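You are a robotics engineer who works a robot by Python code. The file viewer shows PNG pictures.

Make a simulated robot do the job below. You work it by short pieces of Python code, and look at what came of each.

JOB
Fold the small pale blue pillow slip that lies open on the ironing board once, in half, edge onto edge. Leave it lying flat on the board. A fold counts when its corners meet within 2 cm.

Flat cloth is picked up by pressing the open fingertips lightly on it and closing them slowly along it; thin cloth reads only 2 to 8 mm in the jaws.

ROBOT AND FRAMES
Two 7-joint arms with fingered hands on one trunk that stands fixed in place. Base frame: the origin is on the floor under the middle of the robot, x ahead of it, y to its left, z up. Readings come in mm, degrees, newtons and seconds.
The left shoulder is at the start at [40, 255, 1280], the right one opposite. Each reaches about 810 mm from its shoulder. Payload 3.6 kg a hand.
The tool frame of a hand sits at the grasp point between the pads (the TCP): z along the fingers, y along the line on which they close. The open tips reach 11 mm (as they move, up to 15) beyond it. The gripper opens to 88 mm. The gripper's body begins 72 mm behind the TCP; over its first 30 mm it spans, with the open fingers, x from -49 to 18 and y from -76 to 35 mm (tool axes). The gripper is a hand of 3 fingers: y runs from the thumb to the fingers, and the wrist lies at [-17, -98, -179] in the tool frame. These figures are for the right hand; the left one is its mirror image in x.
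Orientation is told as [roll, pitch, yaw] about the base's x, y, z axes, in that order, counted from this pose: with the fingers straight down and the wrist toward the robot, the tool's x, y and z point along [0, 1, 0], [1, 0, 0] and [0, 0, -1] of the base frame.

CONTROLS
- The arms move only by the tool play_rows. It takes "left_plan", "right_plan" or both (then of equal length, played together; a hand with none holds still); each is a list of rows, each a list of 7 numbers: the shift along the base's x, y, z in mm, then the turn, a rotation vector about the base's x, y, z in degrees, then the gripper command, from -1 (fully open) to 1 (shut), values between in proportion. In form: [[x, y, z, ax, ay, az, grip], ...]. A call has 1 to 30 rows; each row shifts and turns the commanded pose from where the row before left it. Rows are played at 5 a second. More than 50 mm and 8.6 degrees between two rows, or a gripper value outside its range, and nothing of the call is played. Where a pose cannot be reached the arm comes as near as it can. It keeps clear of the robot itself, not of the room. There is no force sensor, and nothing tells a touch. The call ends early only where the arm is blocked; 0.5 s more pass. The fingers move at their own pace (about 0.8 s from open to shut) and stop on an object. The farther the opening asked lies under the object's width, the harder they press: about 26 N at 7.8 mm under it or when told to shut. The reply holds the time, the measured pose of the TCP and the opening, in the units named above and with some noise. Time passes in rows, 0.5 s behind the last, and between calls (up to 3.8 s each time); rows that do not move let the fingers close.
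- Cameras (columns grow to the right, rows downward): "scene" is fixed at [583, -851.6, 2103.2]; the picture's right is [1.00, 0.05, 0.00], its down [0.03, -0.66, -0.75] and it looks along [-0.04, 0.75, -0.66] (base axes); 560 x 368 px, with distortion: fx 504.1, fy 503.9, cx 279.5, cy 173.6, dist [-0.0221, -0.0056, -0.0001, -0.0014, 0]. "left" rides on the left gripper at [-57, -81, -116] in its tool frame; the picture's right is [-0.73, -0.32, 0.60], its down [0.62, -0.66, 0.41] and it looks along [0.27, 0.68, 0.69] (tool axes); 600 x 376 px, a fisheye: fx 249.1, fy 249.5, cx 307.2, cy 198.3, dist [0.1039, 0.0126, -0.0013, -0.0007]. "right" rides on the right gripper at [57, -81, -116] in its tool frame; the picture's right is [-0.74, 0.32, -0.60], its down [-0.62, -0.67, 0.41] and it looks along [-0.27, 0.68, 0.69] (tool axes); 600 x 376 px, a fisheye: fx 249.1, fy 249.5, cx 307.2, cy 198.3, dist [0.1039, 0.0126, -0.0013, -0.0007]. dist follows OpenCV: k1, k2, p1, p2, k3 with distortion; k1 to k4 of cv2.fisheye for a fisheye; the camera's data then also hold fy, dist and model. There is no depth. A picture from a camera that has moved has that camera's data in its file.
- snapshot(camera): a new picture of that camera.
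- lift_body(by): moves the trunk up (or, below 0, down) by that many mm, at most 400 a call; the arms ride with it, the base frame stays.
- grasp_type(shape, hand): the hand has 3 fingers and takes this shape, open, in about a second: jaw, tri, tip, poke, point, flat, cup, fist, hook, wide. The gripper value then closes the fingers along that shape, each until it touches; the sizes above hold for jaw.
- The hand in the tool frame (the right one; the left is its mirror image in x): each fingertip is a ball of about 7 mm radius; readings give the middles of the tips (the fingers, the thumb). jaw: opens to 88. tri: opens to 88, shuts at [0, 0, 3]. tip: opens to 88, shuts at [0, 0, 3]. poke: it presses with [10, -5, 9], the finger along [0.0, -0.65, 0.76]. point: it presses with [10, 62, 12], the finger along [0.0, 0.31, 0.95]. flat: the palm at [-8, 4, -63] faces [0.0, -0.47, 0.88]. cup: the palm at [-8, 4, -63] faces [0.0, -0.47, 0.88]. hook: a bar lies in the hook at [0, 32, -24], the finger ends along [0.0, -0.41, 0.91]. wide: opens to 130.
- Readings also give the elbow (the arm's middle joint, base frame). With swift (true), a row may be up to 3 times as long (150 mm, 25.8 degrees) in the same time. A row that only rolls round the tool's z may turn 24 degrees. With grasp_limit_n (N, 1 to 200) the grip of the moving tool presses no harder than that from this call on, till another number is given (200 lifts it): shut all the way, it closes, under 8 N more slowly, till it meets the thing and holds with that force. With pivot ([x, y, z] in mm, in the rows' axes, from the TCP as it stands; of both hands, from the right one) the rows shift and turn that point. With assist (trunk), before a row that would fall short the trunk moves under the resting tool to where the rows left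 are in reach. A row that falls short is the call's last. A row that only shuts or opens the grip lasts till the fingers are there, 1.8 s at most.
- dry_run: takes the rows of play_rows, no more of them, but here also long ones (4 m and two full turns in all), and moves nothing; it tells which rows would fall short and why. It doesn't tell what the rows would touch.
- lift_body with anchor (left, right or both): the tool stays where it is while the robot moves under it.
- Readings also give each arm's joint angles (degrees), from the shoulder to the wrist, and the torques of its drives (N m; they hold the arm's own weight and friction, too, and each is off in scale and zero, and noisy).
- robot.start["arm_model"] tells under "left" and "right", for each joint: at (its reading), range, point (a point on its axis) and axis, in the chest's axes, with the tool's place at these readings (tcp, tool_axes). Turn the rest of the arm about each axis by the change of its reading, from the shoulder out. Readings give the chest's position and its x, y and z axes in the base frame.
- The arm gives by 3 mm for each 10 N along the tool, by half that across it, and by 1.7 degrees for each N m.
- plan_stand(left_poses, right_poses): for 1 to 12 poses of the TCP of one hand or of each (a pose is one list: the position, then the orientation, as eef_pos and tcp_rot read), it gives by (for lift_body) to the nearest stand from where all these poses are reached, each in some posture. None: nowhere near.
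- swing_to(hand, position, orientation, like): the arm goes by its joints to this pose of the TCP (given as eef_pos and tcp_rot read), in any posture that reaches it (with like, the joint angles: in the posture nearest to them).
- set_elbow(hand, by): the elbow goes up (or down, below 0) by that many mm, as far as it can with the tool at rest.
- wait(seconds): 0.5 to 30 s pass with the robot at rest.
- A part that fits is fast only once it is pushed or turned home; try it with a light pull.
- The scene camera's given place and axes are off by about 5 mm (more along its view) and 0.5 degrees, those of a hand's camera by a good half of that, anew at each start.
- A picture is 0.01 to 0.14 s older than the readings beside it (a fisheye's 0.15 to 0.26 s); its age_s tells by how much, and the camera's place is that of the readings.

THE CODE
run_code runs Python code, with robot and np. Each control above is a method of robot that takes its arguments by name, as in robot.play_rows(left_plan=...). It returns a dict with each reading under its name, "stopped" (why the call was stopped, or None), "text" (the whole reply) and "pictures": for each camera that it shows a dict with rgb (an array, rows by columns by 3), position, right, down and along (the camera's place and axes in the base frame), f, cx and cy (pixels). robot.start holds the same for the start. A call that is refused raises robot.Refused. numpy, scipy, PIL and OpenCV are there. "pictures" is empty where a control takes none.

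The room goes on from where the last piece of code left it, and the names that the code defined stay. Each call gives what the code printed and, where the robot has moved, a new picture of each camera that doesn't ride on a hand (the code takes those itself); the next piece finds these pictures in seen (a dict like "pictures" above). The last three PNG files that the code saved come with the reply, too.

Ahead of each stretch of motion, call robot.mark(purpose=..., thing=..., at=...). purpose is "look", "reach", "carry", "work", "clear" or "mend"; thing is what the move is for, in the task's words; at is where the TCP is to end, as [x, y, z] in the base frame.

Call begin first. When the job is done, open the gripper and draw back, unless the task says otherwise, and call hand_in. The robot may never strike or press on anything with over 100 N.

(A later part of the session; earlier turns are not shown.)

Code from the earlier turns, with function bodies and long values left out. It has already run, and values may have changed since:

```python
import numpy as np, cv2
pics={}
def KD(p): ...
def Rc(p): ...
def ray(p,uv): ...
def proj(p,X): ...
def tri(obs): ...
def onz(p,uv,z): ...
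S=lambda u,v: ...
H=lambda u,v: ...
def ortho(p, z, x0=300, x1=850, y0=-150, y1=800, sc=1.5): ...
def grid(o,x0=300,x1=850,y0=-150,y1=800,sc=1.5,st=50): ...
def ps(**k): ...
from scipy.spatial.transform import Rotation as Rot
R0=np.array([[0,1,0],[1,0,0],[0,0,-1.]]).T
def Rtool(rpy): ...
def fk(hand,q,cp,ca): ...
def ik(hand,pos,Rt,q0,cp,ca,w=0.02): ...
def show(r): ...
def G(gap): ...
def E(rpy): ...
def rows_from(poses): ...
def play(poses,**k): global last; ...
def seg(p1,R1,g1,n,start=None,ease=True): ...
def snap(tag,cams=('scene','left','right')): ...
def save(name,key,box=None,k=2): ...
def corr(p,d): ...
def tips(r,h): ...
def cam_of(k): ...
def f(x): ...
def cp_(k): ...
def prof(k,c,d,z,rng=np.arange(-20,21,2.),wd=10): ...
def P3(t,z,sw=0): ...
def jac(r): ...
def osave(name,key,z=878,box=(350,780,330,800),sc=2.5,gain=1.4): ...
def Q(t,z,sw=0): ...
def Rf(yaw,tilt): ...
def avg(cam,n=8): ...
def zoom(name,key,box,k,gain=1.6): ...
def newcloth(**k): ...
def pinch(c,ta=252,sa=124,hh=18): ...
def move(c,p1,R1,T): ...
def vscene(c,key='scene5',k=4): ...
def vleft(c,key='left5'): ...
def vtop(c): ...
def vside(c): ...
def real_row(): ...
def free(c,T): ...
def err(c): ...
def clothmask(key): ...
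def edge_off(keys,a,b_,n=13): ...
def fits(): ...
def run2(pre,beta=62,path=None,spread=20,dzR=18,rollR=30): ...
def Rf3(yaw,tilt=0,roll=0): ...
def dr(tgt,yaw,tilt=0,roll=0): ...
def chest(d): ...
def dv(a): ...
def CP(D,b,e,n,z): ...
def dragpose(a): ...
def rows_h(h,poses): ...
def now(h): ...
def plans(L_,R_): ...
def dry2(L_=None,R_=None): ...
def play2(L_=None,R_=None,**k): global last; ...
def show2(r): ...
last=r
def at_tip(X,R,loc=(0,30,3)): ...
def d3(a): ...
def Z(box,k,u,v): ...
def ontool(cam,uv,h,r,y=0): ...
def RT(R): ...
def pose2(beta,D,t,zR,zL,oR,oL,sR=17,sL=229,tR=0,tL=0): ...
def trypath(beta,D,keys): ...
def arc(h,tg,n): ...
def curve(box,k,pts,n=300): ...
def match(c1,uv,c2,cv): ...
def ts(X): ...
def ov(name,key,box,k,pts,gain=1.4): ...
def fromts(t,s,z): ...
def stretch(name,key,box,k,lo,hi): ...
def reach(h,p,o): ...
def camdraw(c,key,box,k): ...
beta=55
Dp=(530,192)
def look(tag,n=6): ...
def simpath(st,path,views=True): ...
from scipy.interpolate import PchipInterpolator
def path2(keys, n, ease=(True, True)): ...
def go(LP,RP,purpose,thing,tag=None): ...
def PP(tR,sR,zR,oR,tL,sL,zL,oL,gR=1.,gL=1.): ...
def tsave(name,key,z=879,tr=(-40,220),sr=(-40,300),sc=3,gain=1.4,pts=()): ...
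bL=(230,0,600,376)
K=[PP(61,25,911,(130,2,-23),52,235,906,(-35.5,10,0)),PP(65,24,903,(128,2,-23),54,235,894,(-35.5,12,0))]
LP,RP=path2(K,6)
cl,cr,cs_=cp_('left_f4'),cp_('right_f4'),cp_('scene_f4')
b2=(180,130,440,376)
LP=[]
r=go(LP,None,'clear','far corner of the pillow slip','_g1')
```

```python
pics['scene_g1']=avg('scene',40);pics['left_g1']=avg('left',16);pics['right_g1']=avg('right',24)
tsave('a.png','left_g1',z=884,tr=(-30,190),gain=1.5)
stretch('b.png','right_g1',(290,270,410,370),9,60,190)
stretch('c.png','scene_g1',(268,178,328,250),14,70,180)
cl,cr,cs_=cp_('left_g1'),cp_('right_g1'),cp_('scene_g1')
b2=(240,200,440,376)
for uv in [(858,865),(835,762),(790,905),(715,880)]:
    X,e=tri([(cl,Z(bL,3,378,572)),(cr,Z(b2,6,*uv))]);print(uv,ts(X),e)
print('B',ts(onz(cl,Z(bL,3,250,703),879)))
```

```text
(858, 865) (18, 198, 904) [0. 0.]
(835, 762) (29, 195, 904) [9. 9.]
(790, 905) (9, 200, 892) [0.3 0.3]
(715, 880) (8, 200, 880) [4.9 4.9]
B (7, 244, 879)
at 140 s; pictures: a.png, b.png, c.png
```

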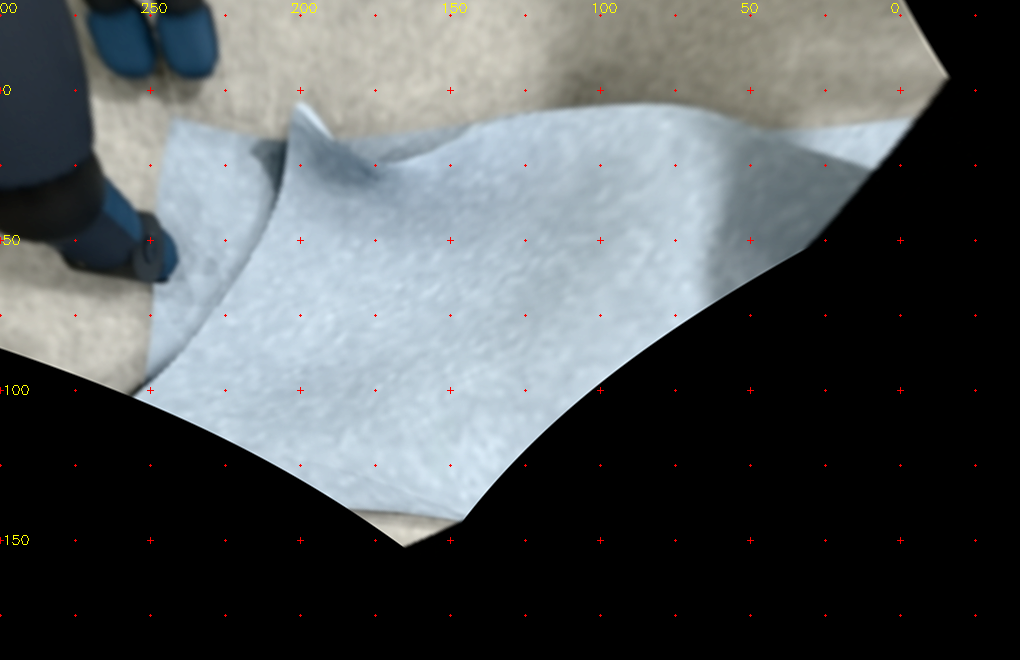

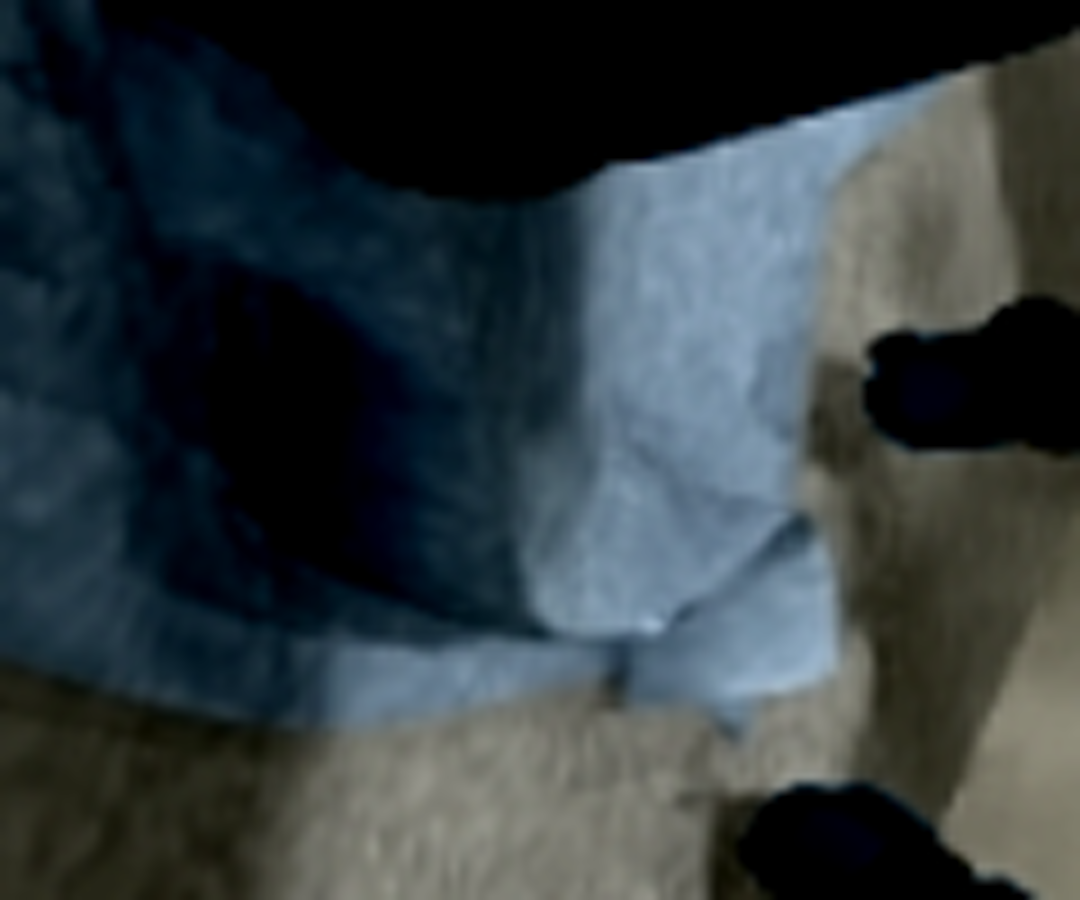

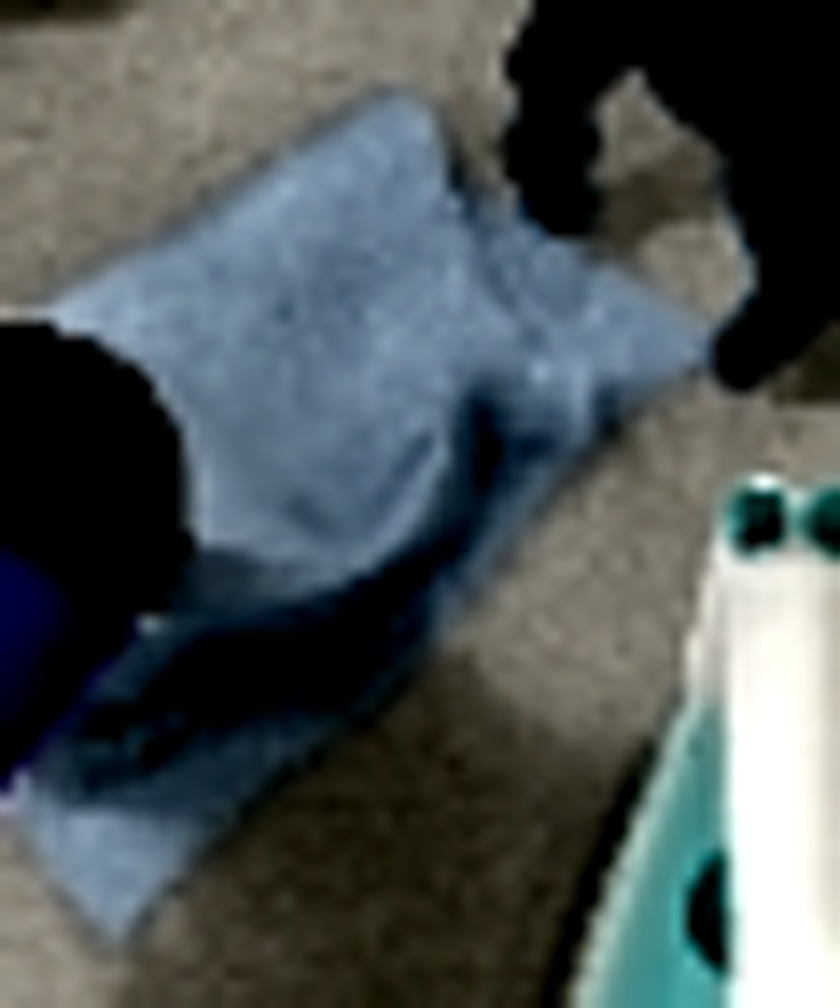

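```python
pics['right_g1']=avg('right',60);pics['scene_g1']=avg('scene',80)
stretch('a.png','right_g1',(255,235,395,360),8,35,125)
stretch('b.png','scene_g1',(268,192,322,245),18,55,150)
tsave('c.png','scene_g1',z=884,tr=(-30,190),gain=1.5)
```

```text
at 140 s; pictures: a.png, b.png, c.png
```

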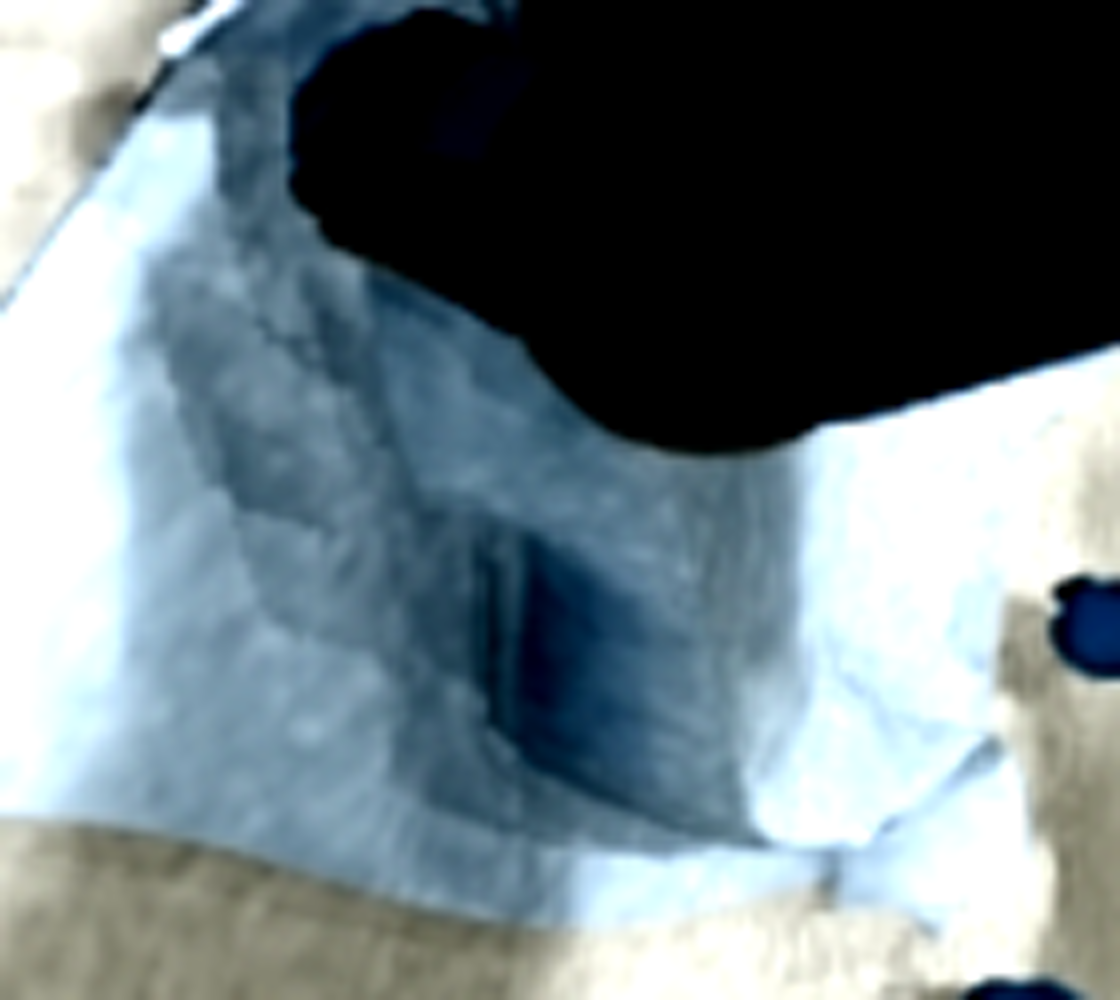

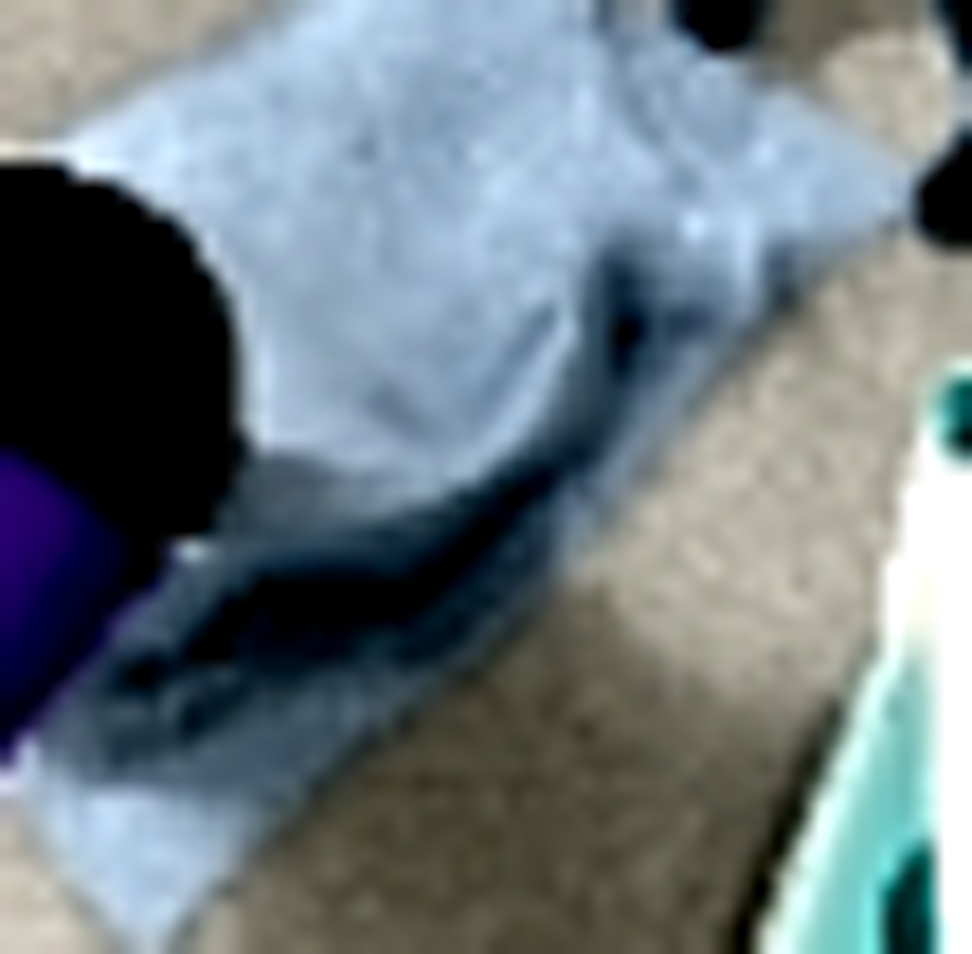

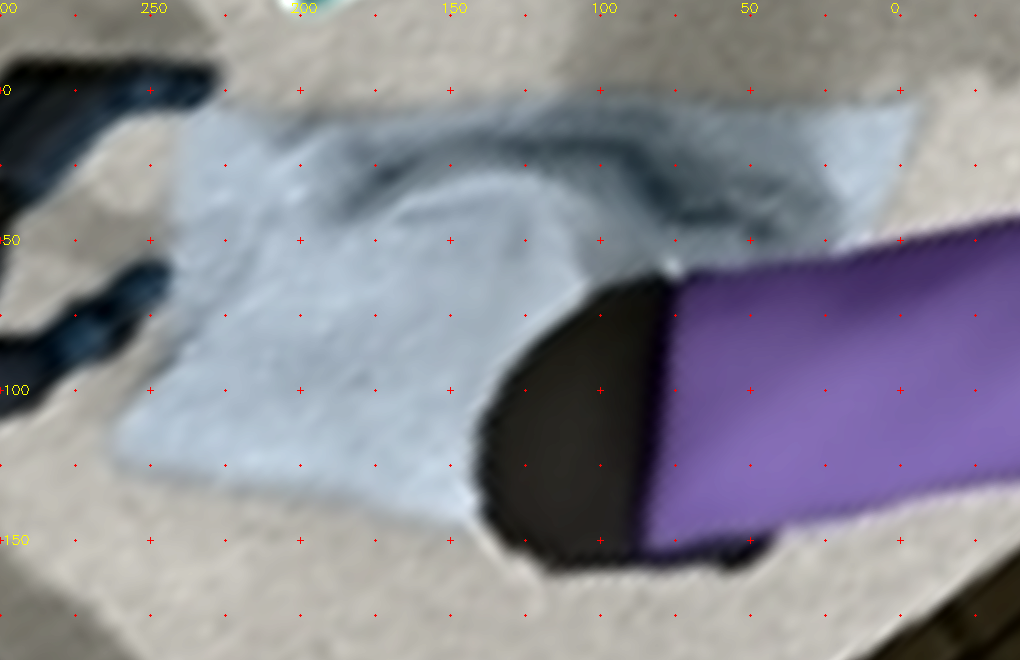

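```python
print(last['left_fingertips'])
OFFS={'left':np.array([-0.8,-1.0,3.4]),'right':np.array([1.2,1.0,0.8])}
def TF(h,T,F,roll=0):
    # thumb and finger-pair centres in (t,s,z), as they should read
    T=fromts(*T);F=fromts(*F);d=F-T;L=np.linalg.norm(d)
    yaw=np.degrees(np.arctan2(d[1],d[0]));tilt=-np.degrees(np.arcsin((d[2]+1.0*np.cos(np.radians(roll)))/L))
    R_=Rf3(yaw,tilt,roll);p=(T+F)/2-R_.as_matrix()@R0@np.array([0,0,2.3])
    return (p-OFFS[h],R_,float(np.clip(G(L-15.5),-1,1)))
def path1(h,keys,n,ease=True):
    K=[now(h)]+list(keys)
    d=np.r_[0,np.cumsum([np.linalg.norm(K[i+1][0]-K[i][0])+abs(K[i+1][2]-K[i][2])*15+(K[i+1][1]*K[i][1].inv()).magnitude()*80+1e-3 for i in range(len(K)-1)])];d/=d[-1]
    a=np.arange(1,n+1)/n;s=0.55*a+0.45*(3*a*a-2*a**3) if ease else a
    R00=K[0][1];V=np.array([np.r_[k[0],(k[1]*R00.inv()).as_rotvec(),k[2]] for k in K]);W=PchipInterpolator(d,V)(s)
    return [(w[:3],Rot.from_rotvec(w[3:6])*R00,float(np.clip(w[6],-1,1))) for w in W]
def rep(h): print(h,[tuple(np.round([(x-np.r_[Dp,0])@d3(beta+90),(x-np.r_[Dp,0])@d3(beta),x[2]],1).tolist()) for x in tips(last,h)],'gap',last[h+'_finger_gap'])
LP=path1('left',[TF('left',(80,236,904),(18,241,900)),TF('left',(91,228,899),(34,238,896)),TF('left',(91,228,890),(34,238,887.5))],7)
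g0=LP[4][2]
LP=[(p,R_,LP[-1][2] if i>0 else LP[-1][2]) for i,(p,R_,g) in enumerate(LP)]
LP+=[TF('left',(91+4.3*i,228+1.2*i,890),(34,238,887.5)) for i in range(1,6)]
print([round((1-q[2])*44,1) for q in LP])
r=go(LP,None,'mend','pillow slip, draw the upper layer back','_g2')
if r:
    rep('left')
    zoom('a.png','left_g2',(230,0,600,376),3,1.5);zoom('b.png','right_g2',(240,200,440,376),6,1.3);tsave('c.png','scene_g2',z=884,tr=(-30,190),gain=1.5)
```

```text
[[-10.6, 31.5, 4.0], [10.1, 30.9, 3.6], [0.1, -31.3, 3.4]]
[42.4, 42.4, 42.4, 42.4, 42.4, 42.4, 42.4, 46.5, 50.6, 54.7, 58.9, 63.1]
t 142.5 stopped None chest [71.7, 1.2, 1106.7]
left [604.9, 428.6, 893.3] cmd [606.2 428.3 887.6] [0.0, 0.7, -31.9] gap 61.4 elbow [263.4, 478.2, 966.7]
   q [54.6, 46.4, -14.2, 78.7, 66.1, -84.2, -27.2] tq [11.19, 6.44, 3.28, 2.45, 0.11, 0.18, 0.07]
right [490.4, 249.2, 904.0] cmd [490.5 248.9 903. ] [-22.9, 1.9, 128.4] gap 2.1 elbow [369.3, -113.5, 1099.8]
   q [100.0, -21.5, -95.3, 46.6, 119.3, -52.5, -78.3] tq [16.86, -0.5, 5.06, -0.23, 0.41, 0.19, -0.06]
left [(37.1, 228.5, 889.6), (38.9, 248.8, 889.6), (110.3, 234.4, 891.2)] gap 61.4
at 144 s; pictures: scene, a.png, b.png, c.png
```

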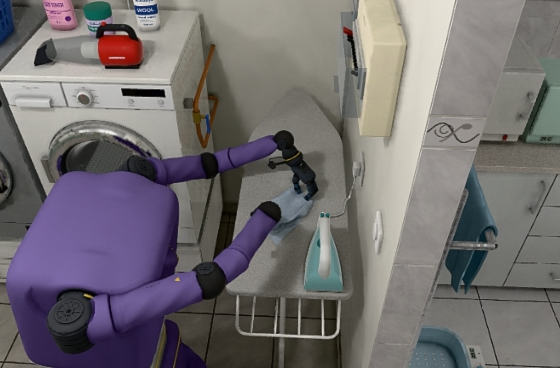

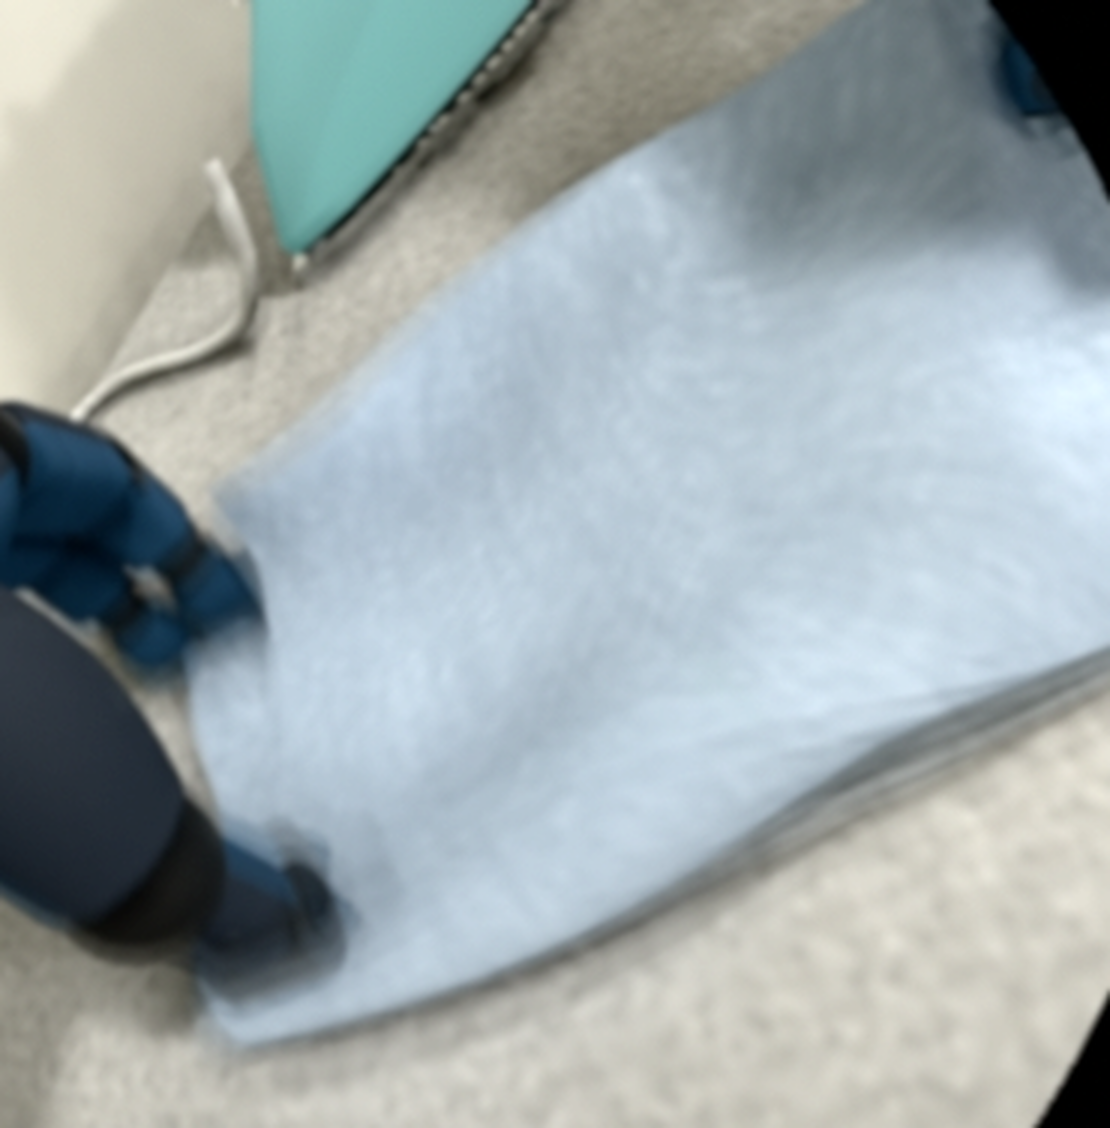

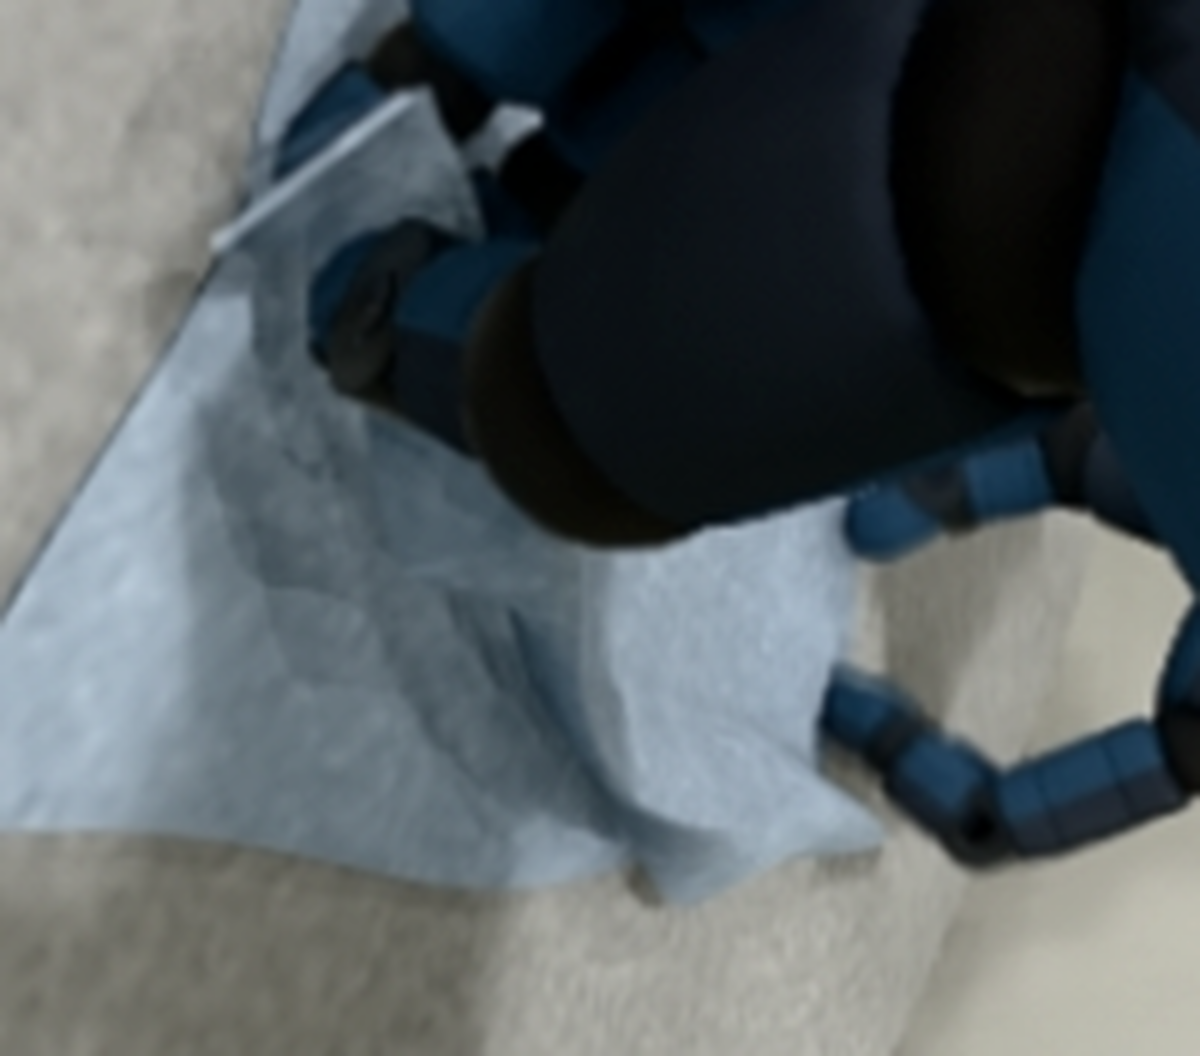

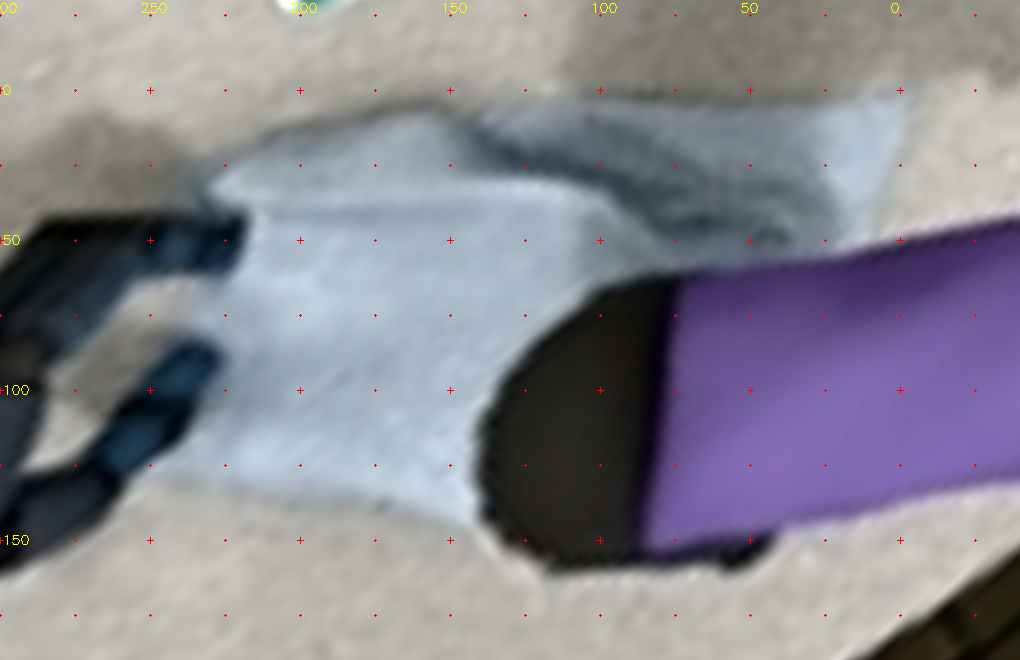

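```python
pics['scene_g2']=avg('scene',40);pics['left_g2']=avg('left',16);pics['right_g2']=avg('right',24)
rr=robot.snapshot(camera='left');print({k:rr[k] for k in rr if k.startswith('left')})
zoom('a.png','left_g2',(230,60,600,376),3,1.5);stretch('b.png','right_g2',(255,235,415,365),7,35,170);tsave('c.png','scene_g2',z=884,tr=(-30,190),gain=1.5)
```

```text
{}
at 144 s; pictures: a.png, b.png, c.png
```

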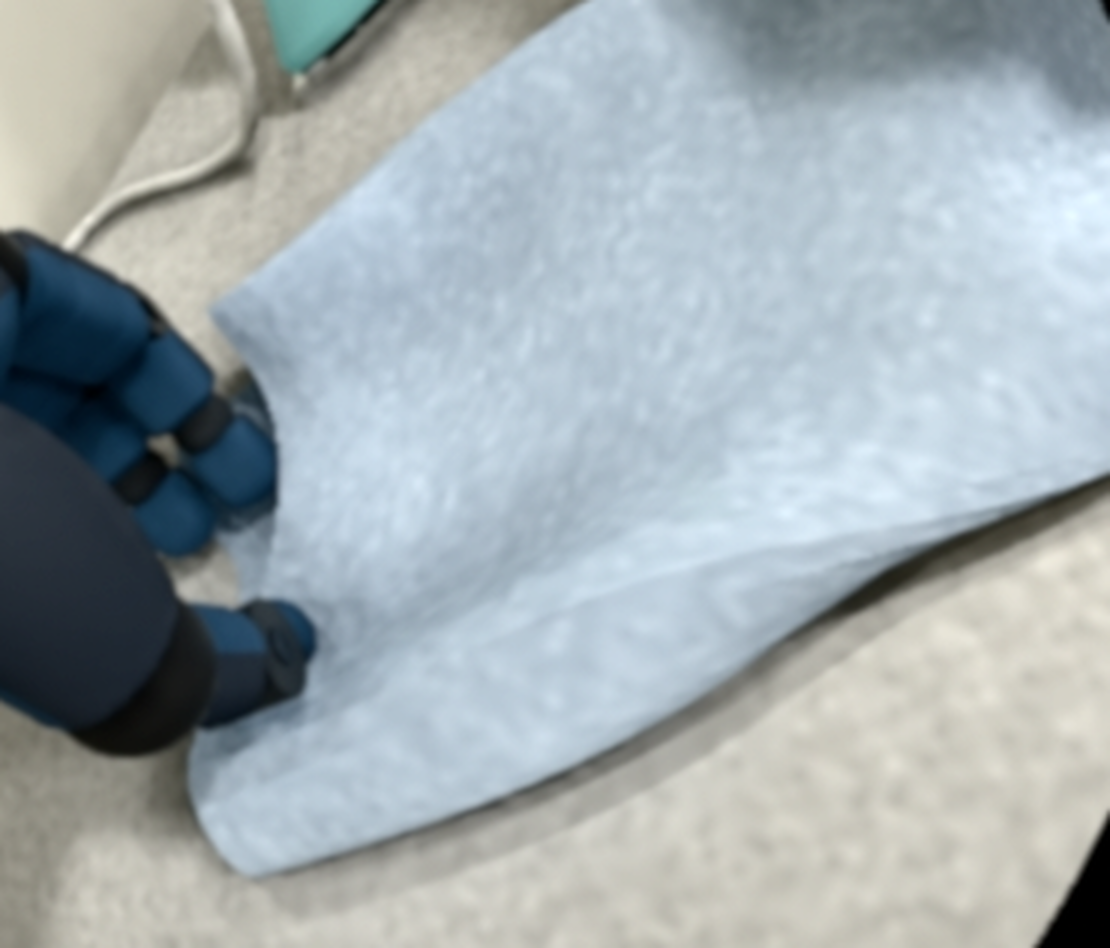

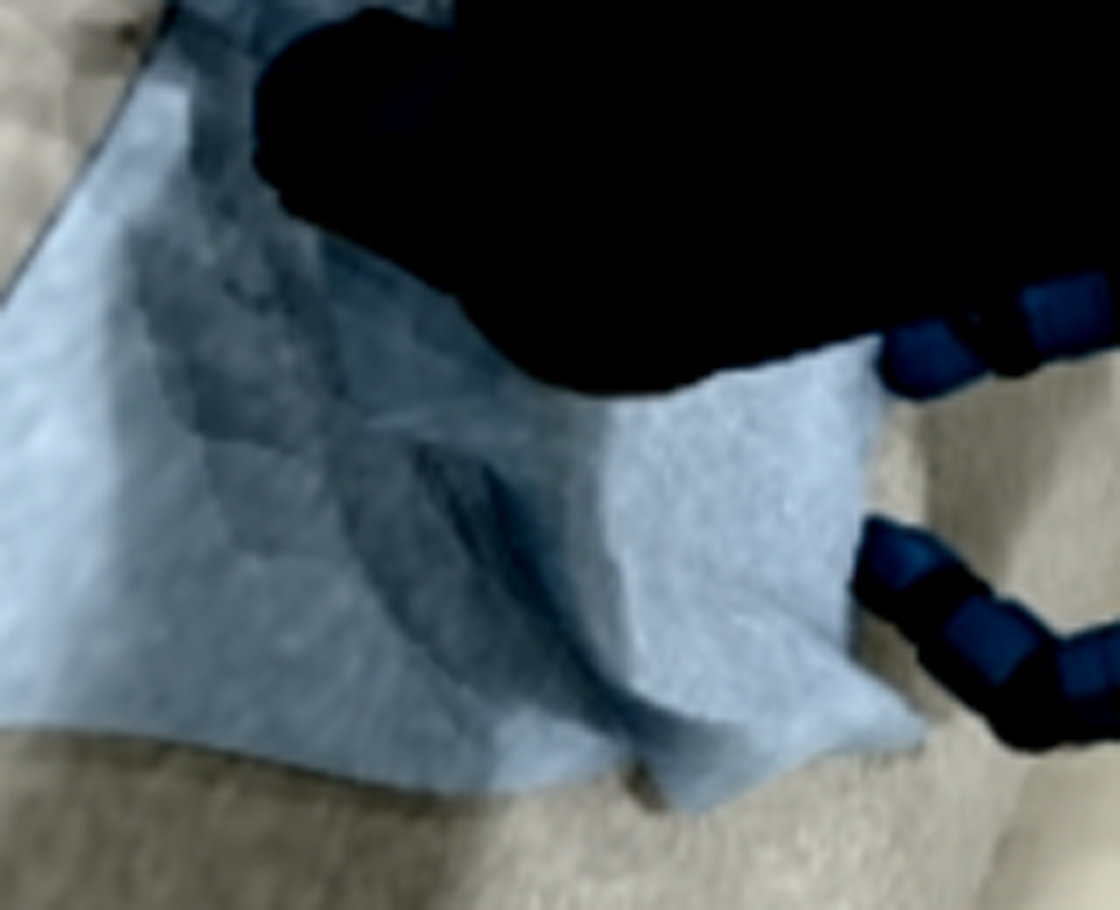

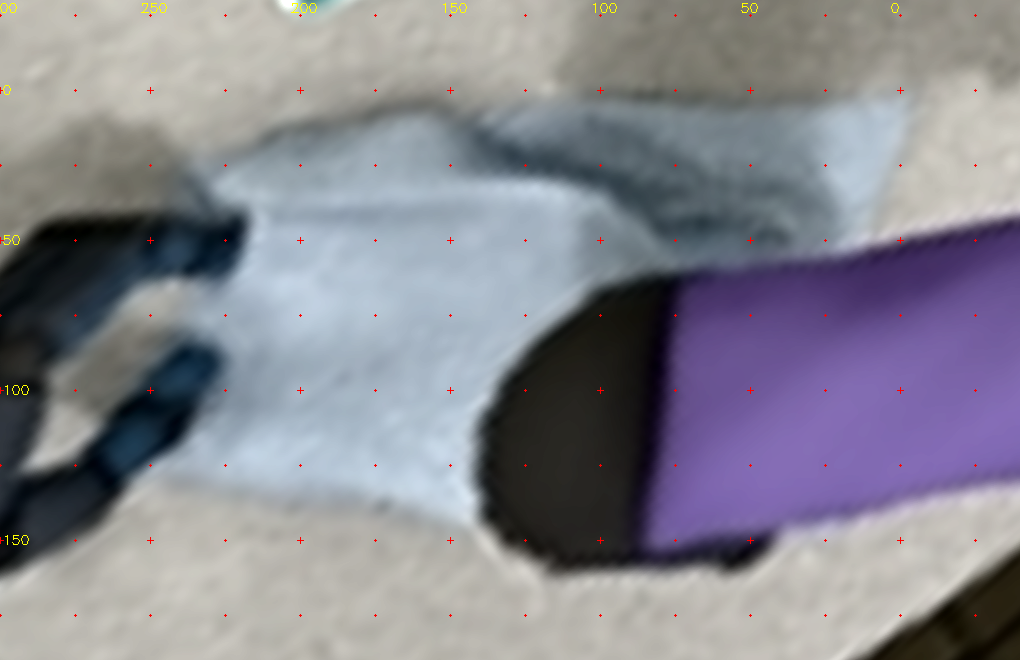

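```python
tsave('a.png','left_g2',z=884,tr=(-30,190),gain=1.5)
cl,cr,cs_=cp_('left_g2'),cp_('right_g2'),cp_('scene_g2')
bL3=(230,60,600,376);b2=(255,235,415,365)
for uv in [(925,735),(900,750),(820,760)]:
    X,e=tri([(cl,Z(bL3,3,212,312)),(cr,Z(b2,7,*uv))]);print(uv,ts(X),e)
stretch('b.png','right_g2',(335,300,415,360),13,60,200)
stretch('c.png','left_g2',(270,140,360,280),7,30,150)
```

```text
(925, 735) (24, 215, 903) [0.1 0.1]
(900, 750) (20, 217, 900) [0.6 0.6]
(820, 760) (14, 218, 889) [4.9 4.9]
at 144 s; pictures: a.png, b.png, c.png
```

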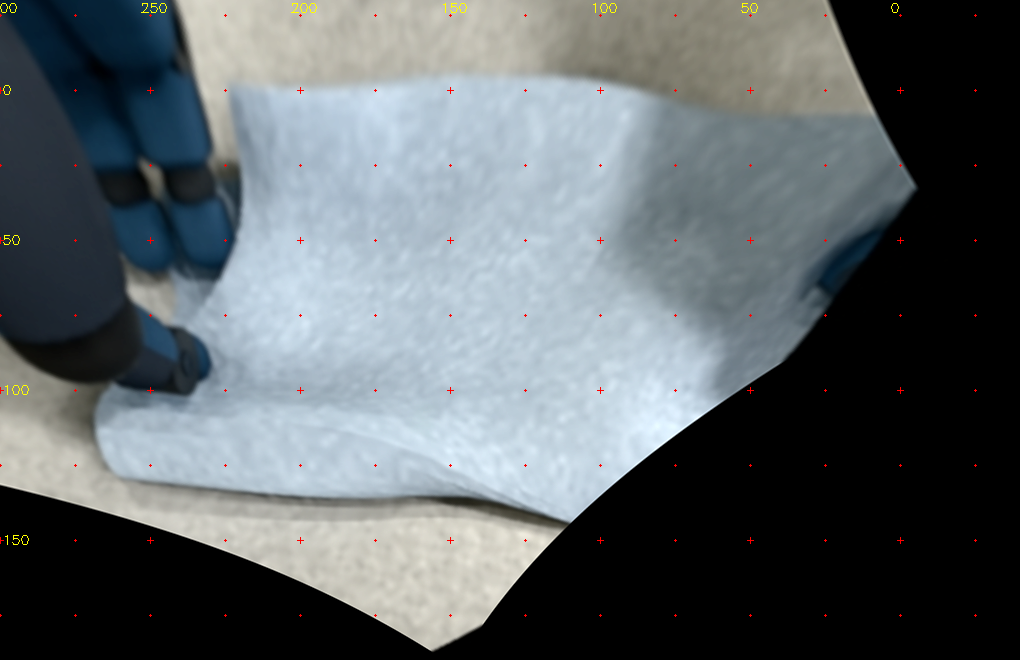

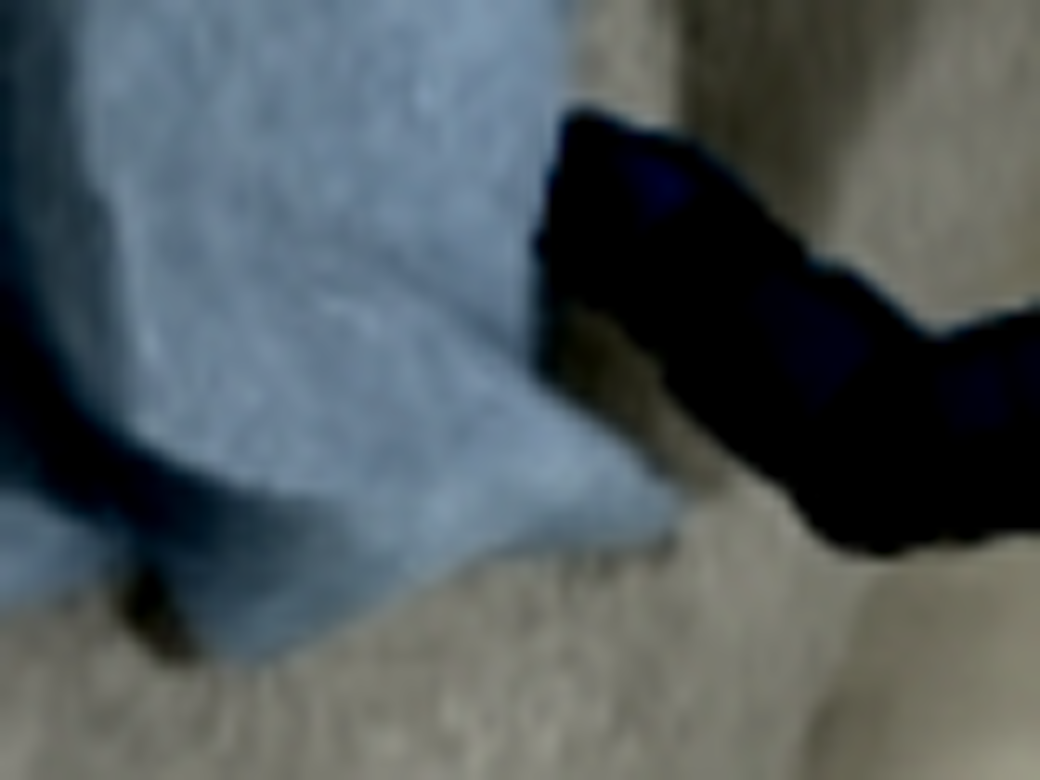

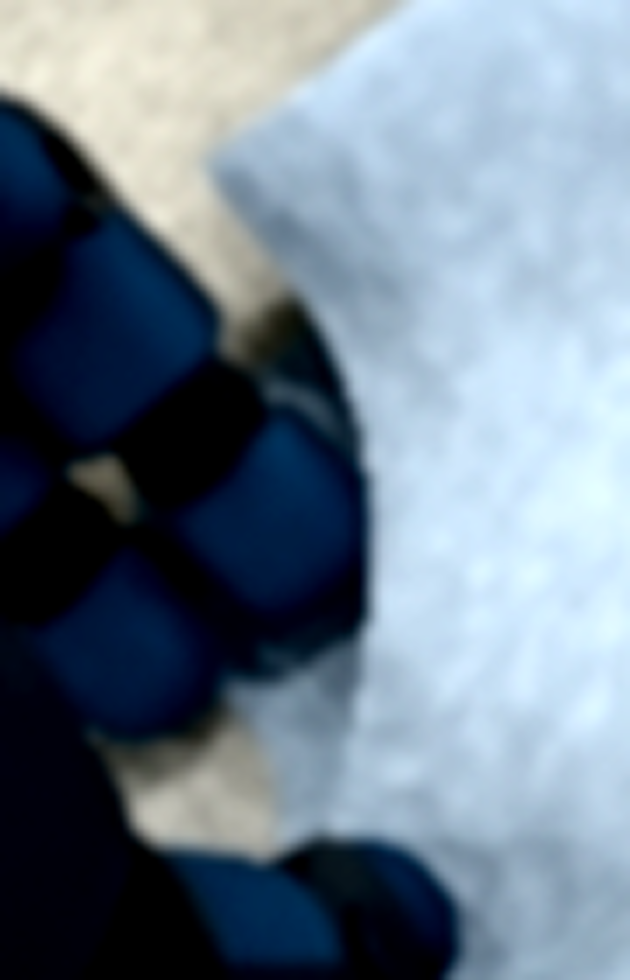

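```python
LP=[TF('left',(116,235,890),(34,238,887.5)),TF('left',(120,236,890),(34,238,887.5)),TF('left',(124,237,890),(34,238,887.5)),TF('left',(128,238,890),(34,238,887.5)),
    TF('left',(131.5,239,893),(34,238.5,892)),TF('left',(134,242,902),(33,243,902)),TF('left',(135,248,915),(32,251,916)),TF('left',(132,256,932),(29,261,933)),TF('left',(126,262,945),(23,268,946))]
print([round((1-q[2])*44,1) for q in LP])
r=go(LP,None,'mend','pillow slip, draw the upper layer back')
if r:
    rep('left');look('_g3',4);look('_g3',16)
    zoom('a.png','left_g3',(230,0,600,376),3,1.5);stretch('b.png','right_g3',(255,235,415,365),7,35,180);tsave('c.png','scene_g3',z=884,tr=(-30,190),gain=1.5)
```

```text
[66.6, 70.6, 74.5, 78.5, 82.0, 85.5, 87.5, 87.6, 87.7]
t 146.7 stopped None chest [72.0, 1.5, 1106.6]
left [618.0, 453.2, 948.0] cmd [621.7 452.8 944.4] [0.0, -1.2, -31.9] gap 87.6 elbow [283.1, 476.2, 999.2]
   q [64.4, 46.6, -14.6, 71.3, 67.4, -88.5, -30.8] tq [13.41, 5.2, 3.37, 2.84, 0.15, 0.36, -0.01]
right [490.7, 249.3, 903.8] cmd [490.5 248.9 903. ] [-22.9, 1.9, 128.4] gap 2.1 elbow [365.4, -112.7, 1099.3]
   q [100.0, -21.4, -95.4, 46.7, 119.3, -52.5, -78.2] tq [16.81, -0.97, 5.09, 0.01, 0.4, 0.19, -0.02]
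left [(26.4, 258.1, 946.6), (28.2, 277.4, 945.5), (129.9, 261.8, 946.3)] gap 87.6
at 147 s; pictures: scene, a.png, b.png, c.png
```

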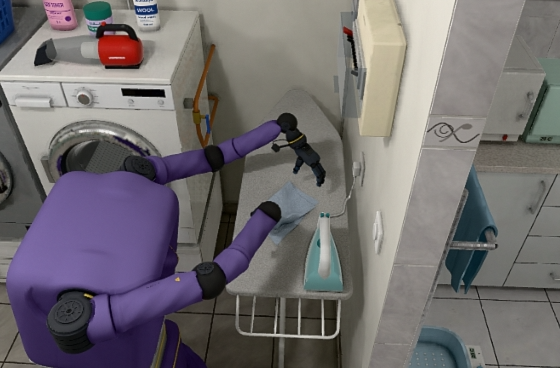

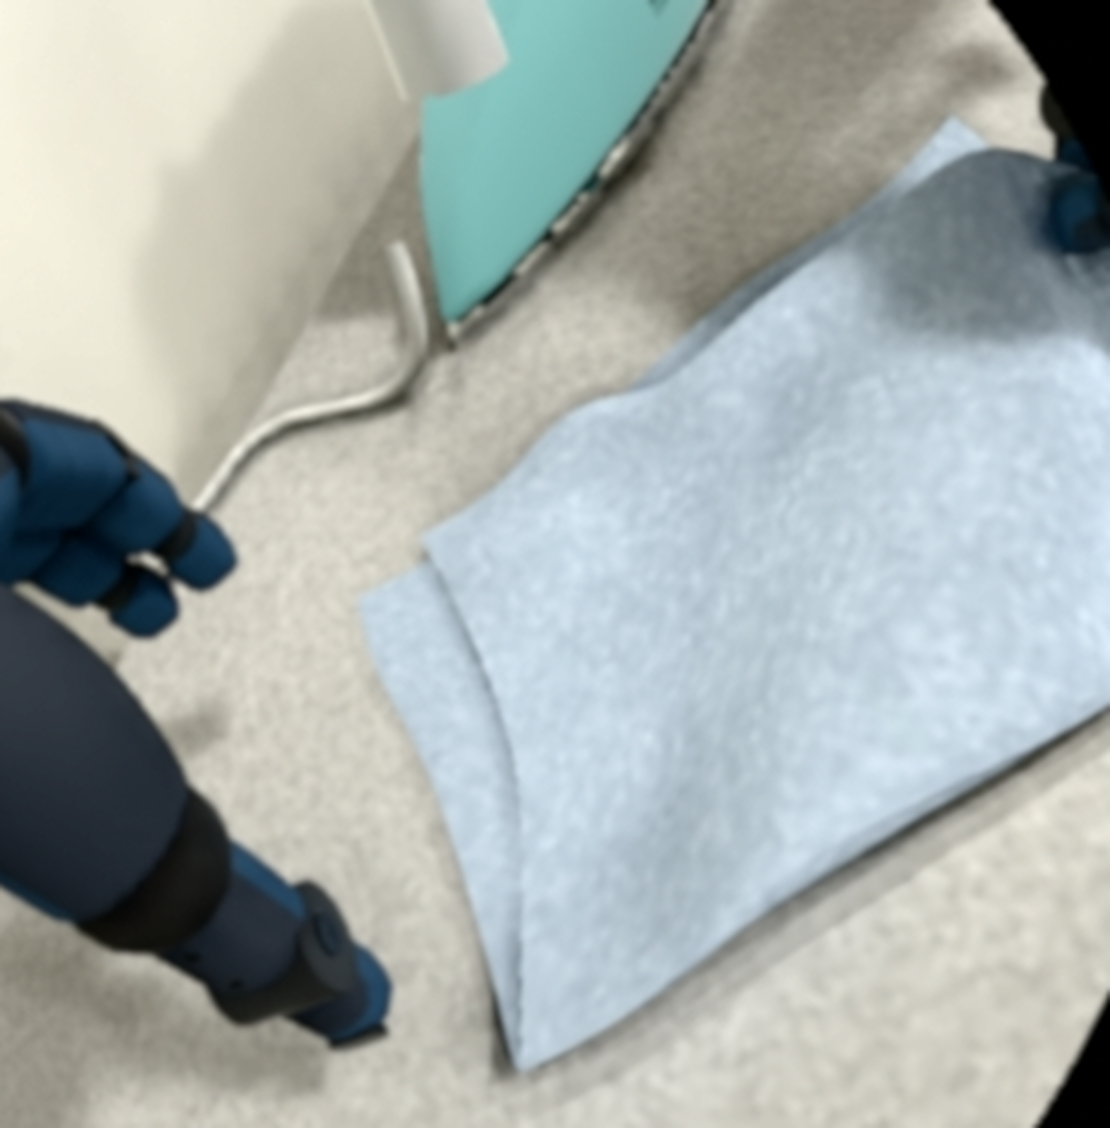

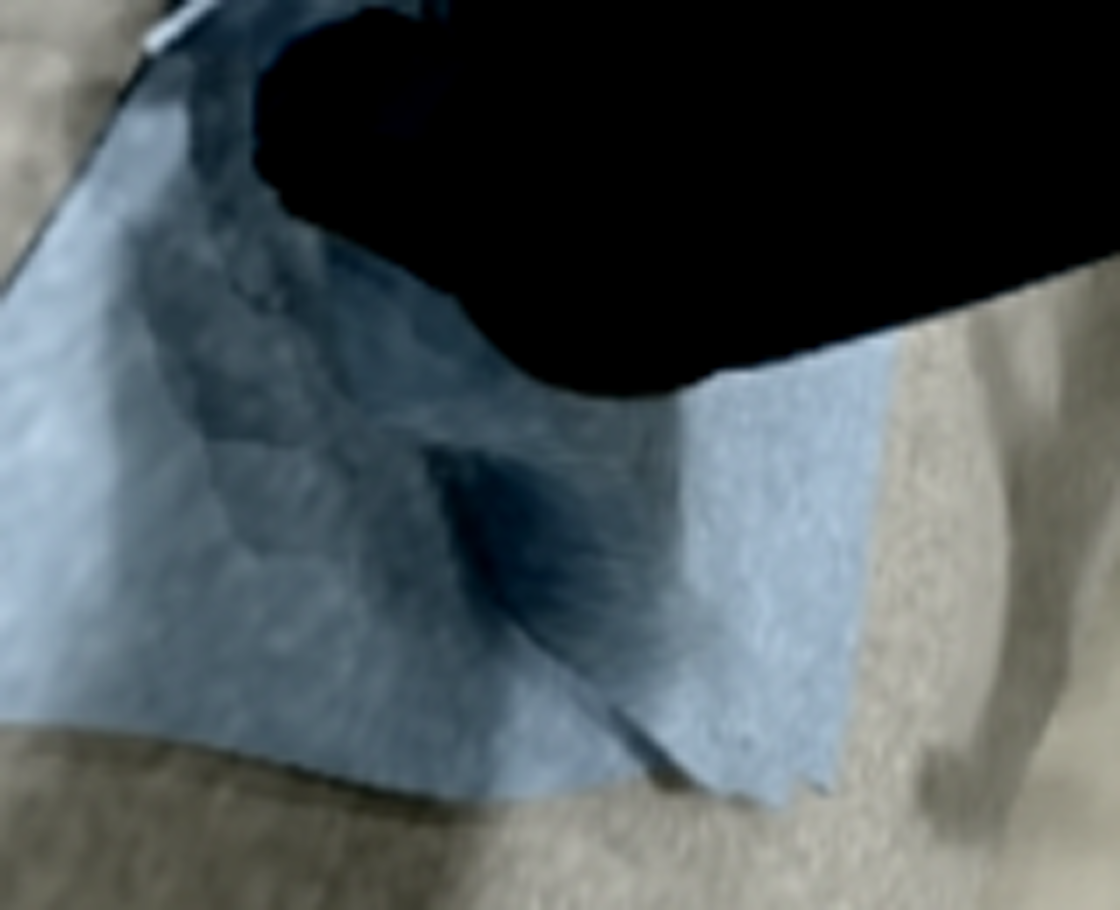

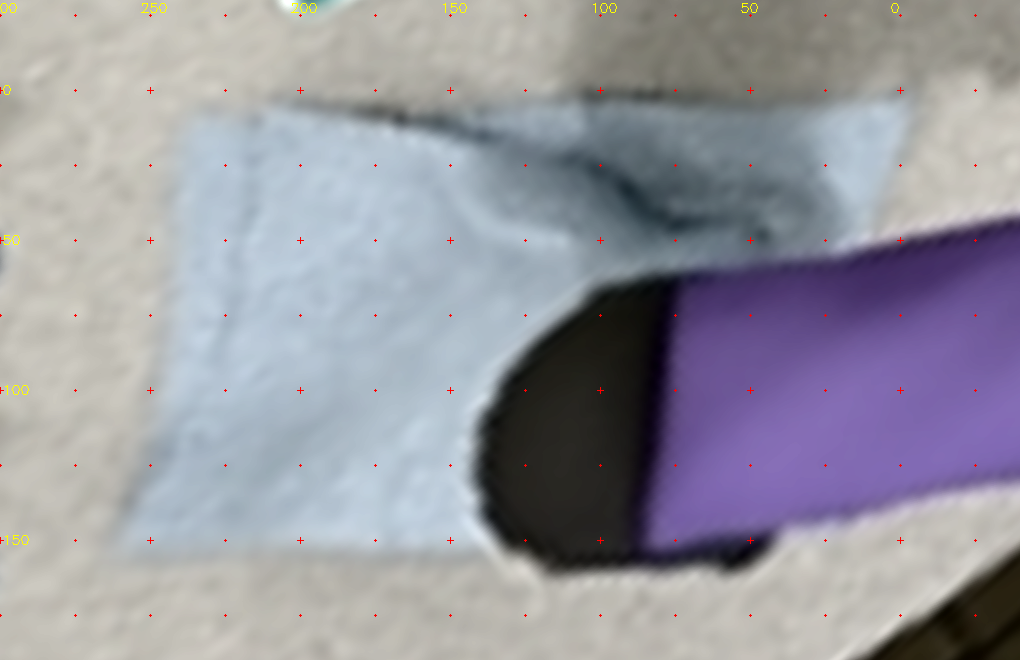

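```python
tsave('a.png','left_g3',z=882,tr=(-30,190),gain=1.5)
cl=cp_('left_g3');print('C',ts(onz(cl,Z(bL,3,423,540),883)),'B',ts(onz(cl,Z(bL,3,358,600),879)),'crease',ts(onz(cl,Z(bL,3,522,1070),884)))
rep('right');print(last['right_fingertips'])
def atT(h,T,o,gp,dig='thumb'):
    R_=Rf3(*o);M=R_.as_matrix()@R0
    loc={'thumb':[0,-7.75-gp/2,2.6],'outer':[10,7.75+gp/2,3.4],'inner':[-10,7.75+gp/2,3.4],'mid':[0,7.75+gp/2,3.4]}[dig]
    if h=='left' and dig in('outer','inner'): pass
    return (fromts(*T)-M@loc-OFFS[h],R_,float(np.clip(G(gp),-1,1)))
def digs(h,q):
    gp=(1-q[2])*44;M=q[1].as_matrix()@R0
    return [ts(q[0]+OFFS[h]+M@l) for l in ([0,-7.75-gp/2,2.6],[10,7.75+gp/2,3.4],[-10,7.75+gp/2,3.4])]
RP=[atT('right',(59.5,25,904),(128,0,-23),6),atT('right',(61,26,904),(128,-3,-23),12),atT('right',(62,27,904),(128,-6,-23),18)]
for q in RP: print(ts(q[0]),digs('right',q))
r=go(None,RP,'clear','near corner of the pillow slip')
if r:
    rep('right');look('_g4',4);look('_g4',20)
    stretch('b.png','right_g4',(215,140,415,365),5,25,190);zoom('c.png','left_g4',(440,0,600,180),6,1.6)
```

```text
C (11, 218, 883) B (12, 246, 879) crease (149, 260, 884)
right [(77.4, 20.1, 895.1), (71.9, 37.9, 903.9), (63.7, 23.4, 903.7)] gap 2.1
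[[10.3, 10.9, 4.7], [-10.3, 10.4, 3.9], [0.6, -1.6, -0.1]]
(70, 26, 906) [(60, 25, 904), (83, 23, 899), (77, 40, 907)]
(75, 27, 906) [(61, 26, 904), (90, 26, 901), (84, 43, 909)]
(78, 29, 907) [(62, 27, 904), (97, 28, 903), (91, 46, 911)]
t 148.0 stopped None chest [72.1, 1.4, 1106.6]
left [618.4, 453.1, 948.4] cmd [621.7 452.8 944.4] [0.0, -1.3, -31.9] gap 87.6 elbow [285.2, 476.1, 998.3]
   q [64.5, 46.6, -14.6, 71.2, 67.3, -88.5, -30.8] tq [12.44, 6.09, 3.68, 3.02, 0.31, 0.35, 0.02]
right [484.4, 261.0, 907.9] cmd [482.6 261.  907.3] [-23.1, -6.2, 128.1] gap 19.2 elbow [371.9, -119.4, 1082.2]
   q [96.3, -20.3, -91.0, 46.6, 121.6, -51.0, -81.0] tq [16.97, -1.23, 5.39, -0.17, 0.59, 0.2, -0.06]
right [(94.9, 28.0, 902.8), (88.9, 44.4, 910.2), (60.1, 26.0, 904.3)] gap 19.2
at 148 s; pictures: scene, a.png, b.png, c.png
```

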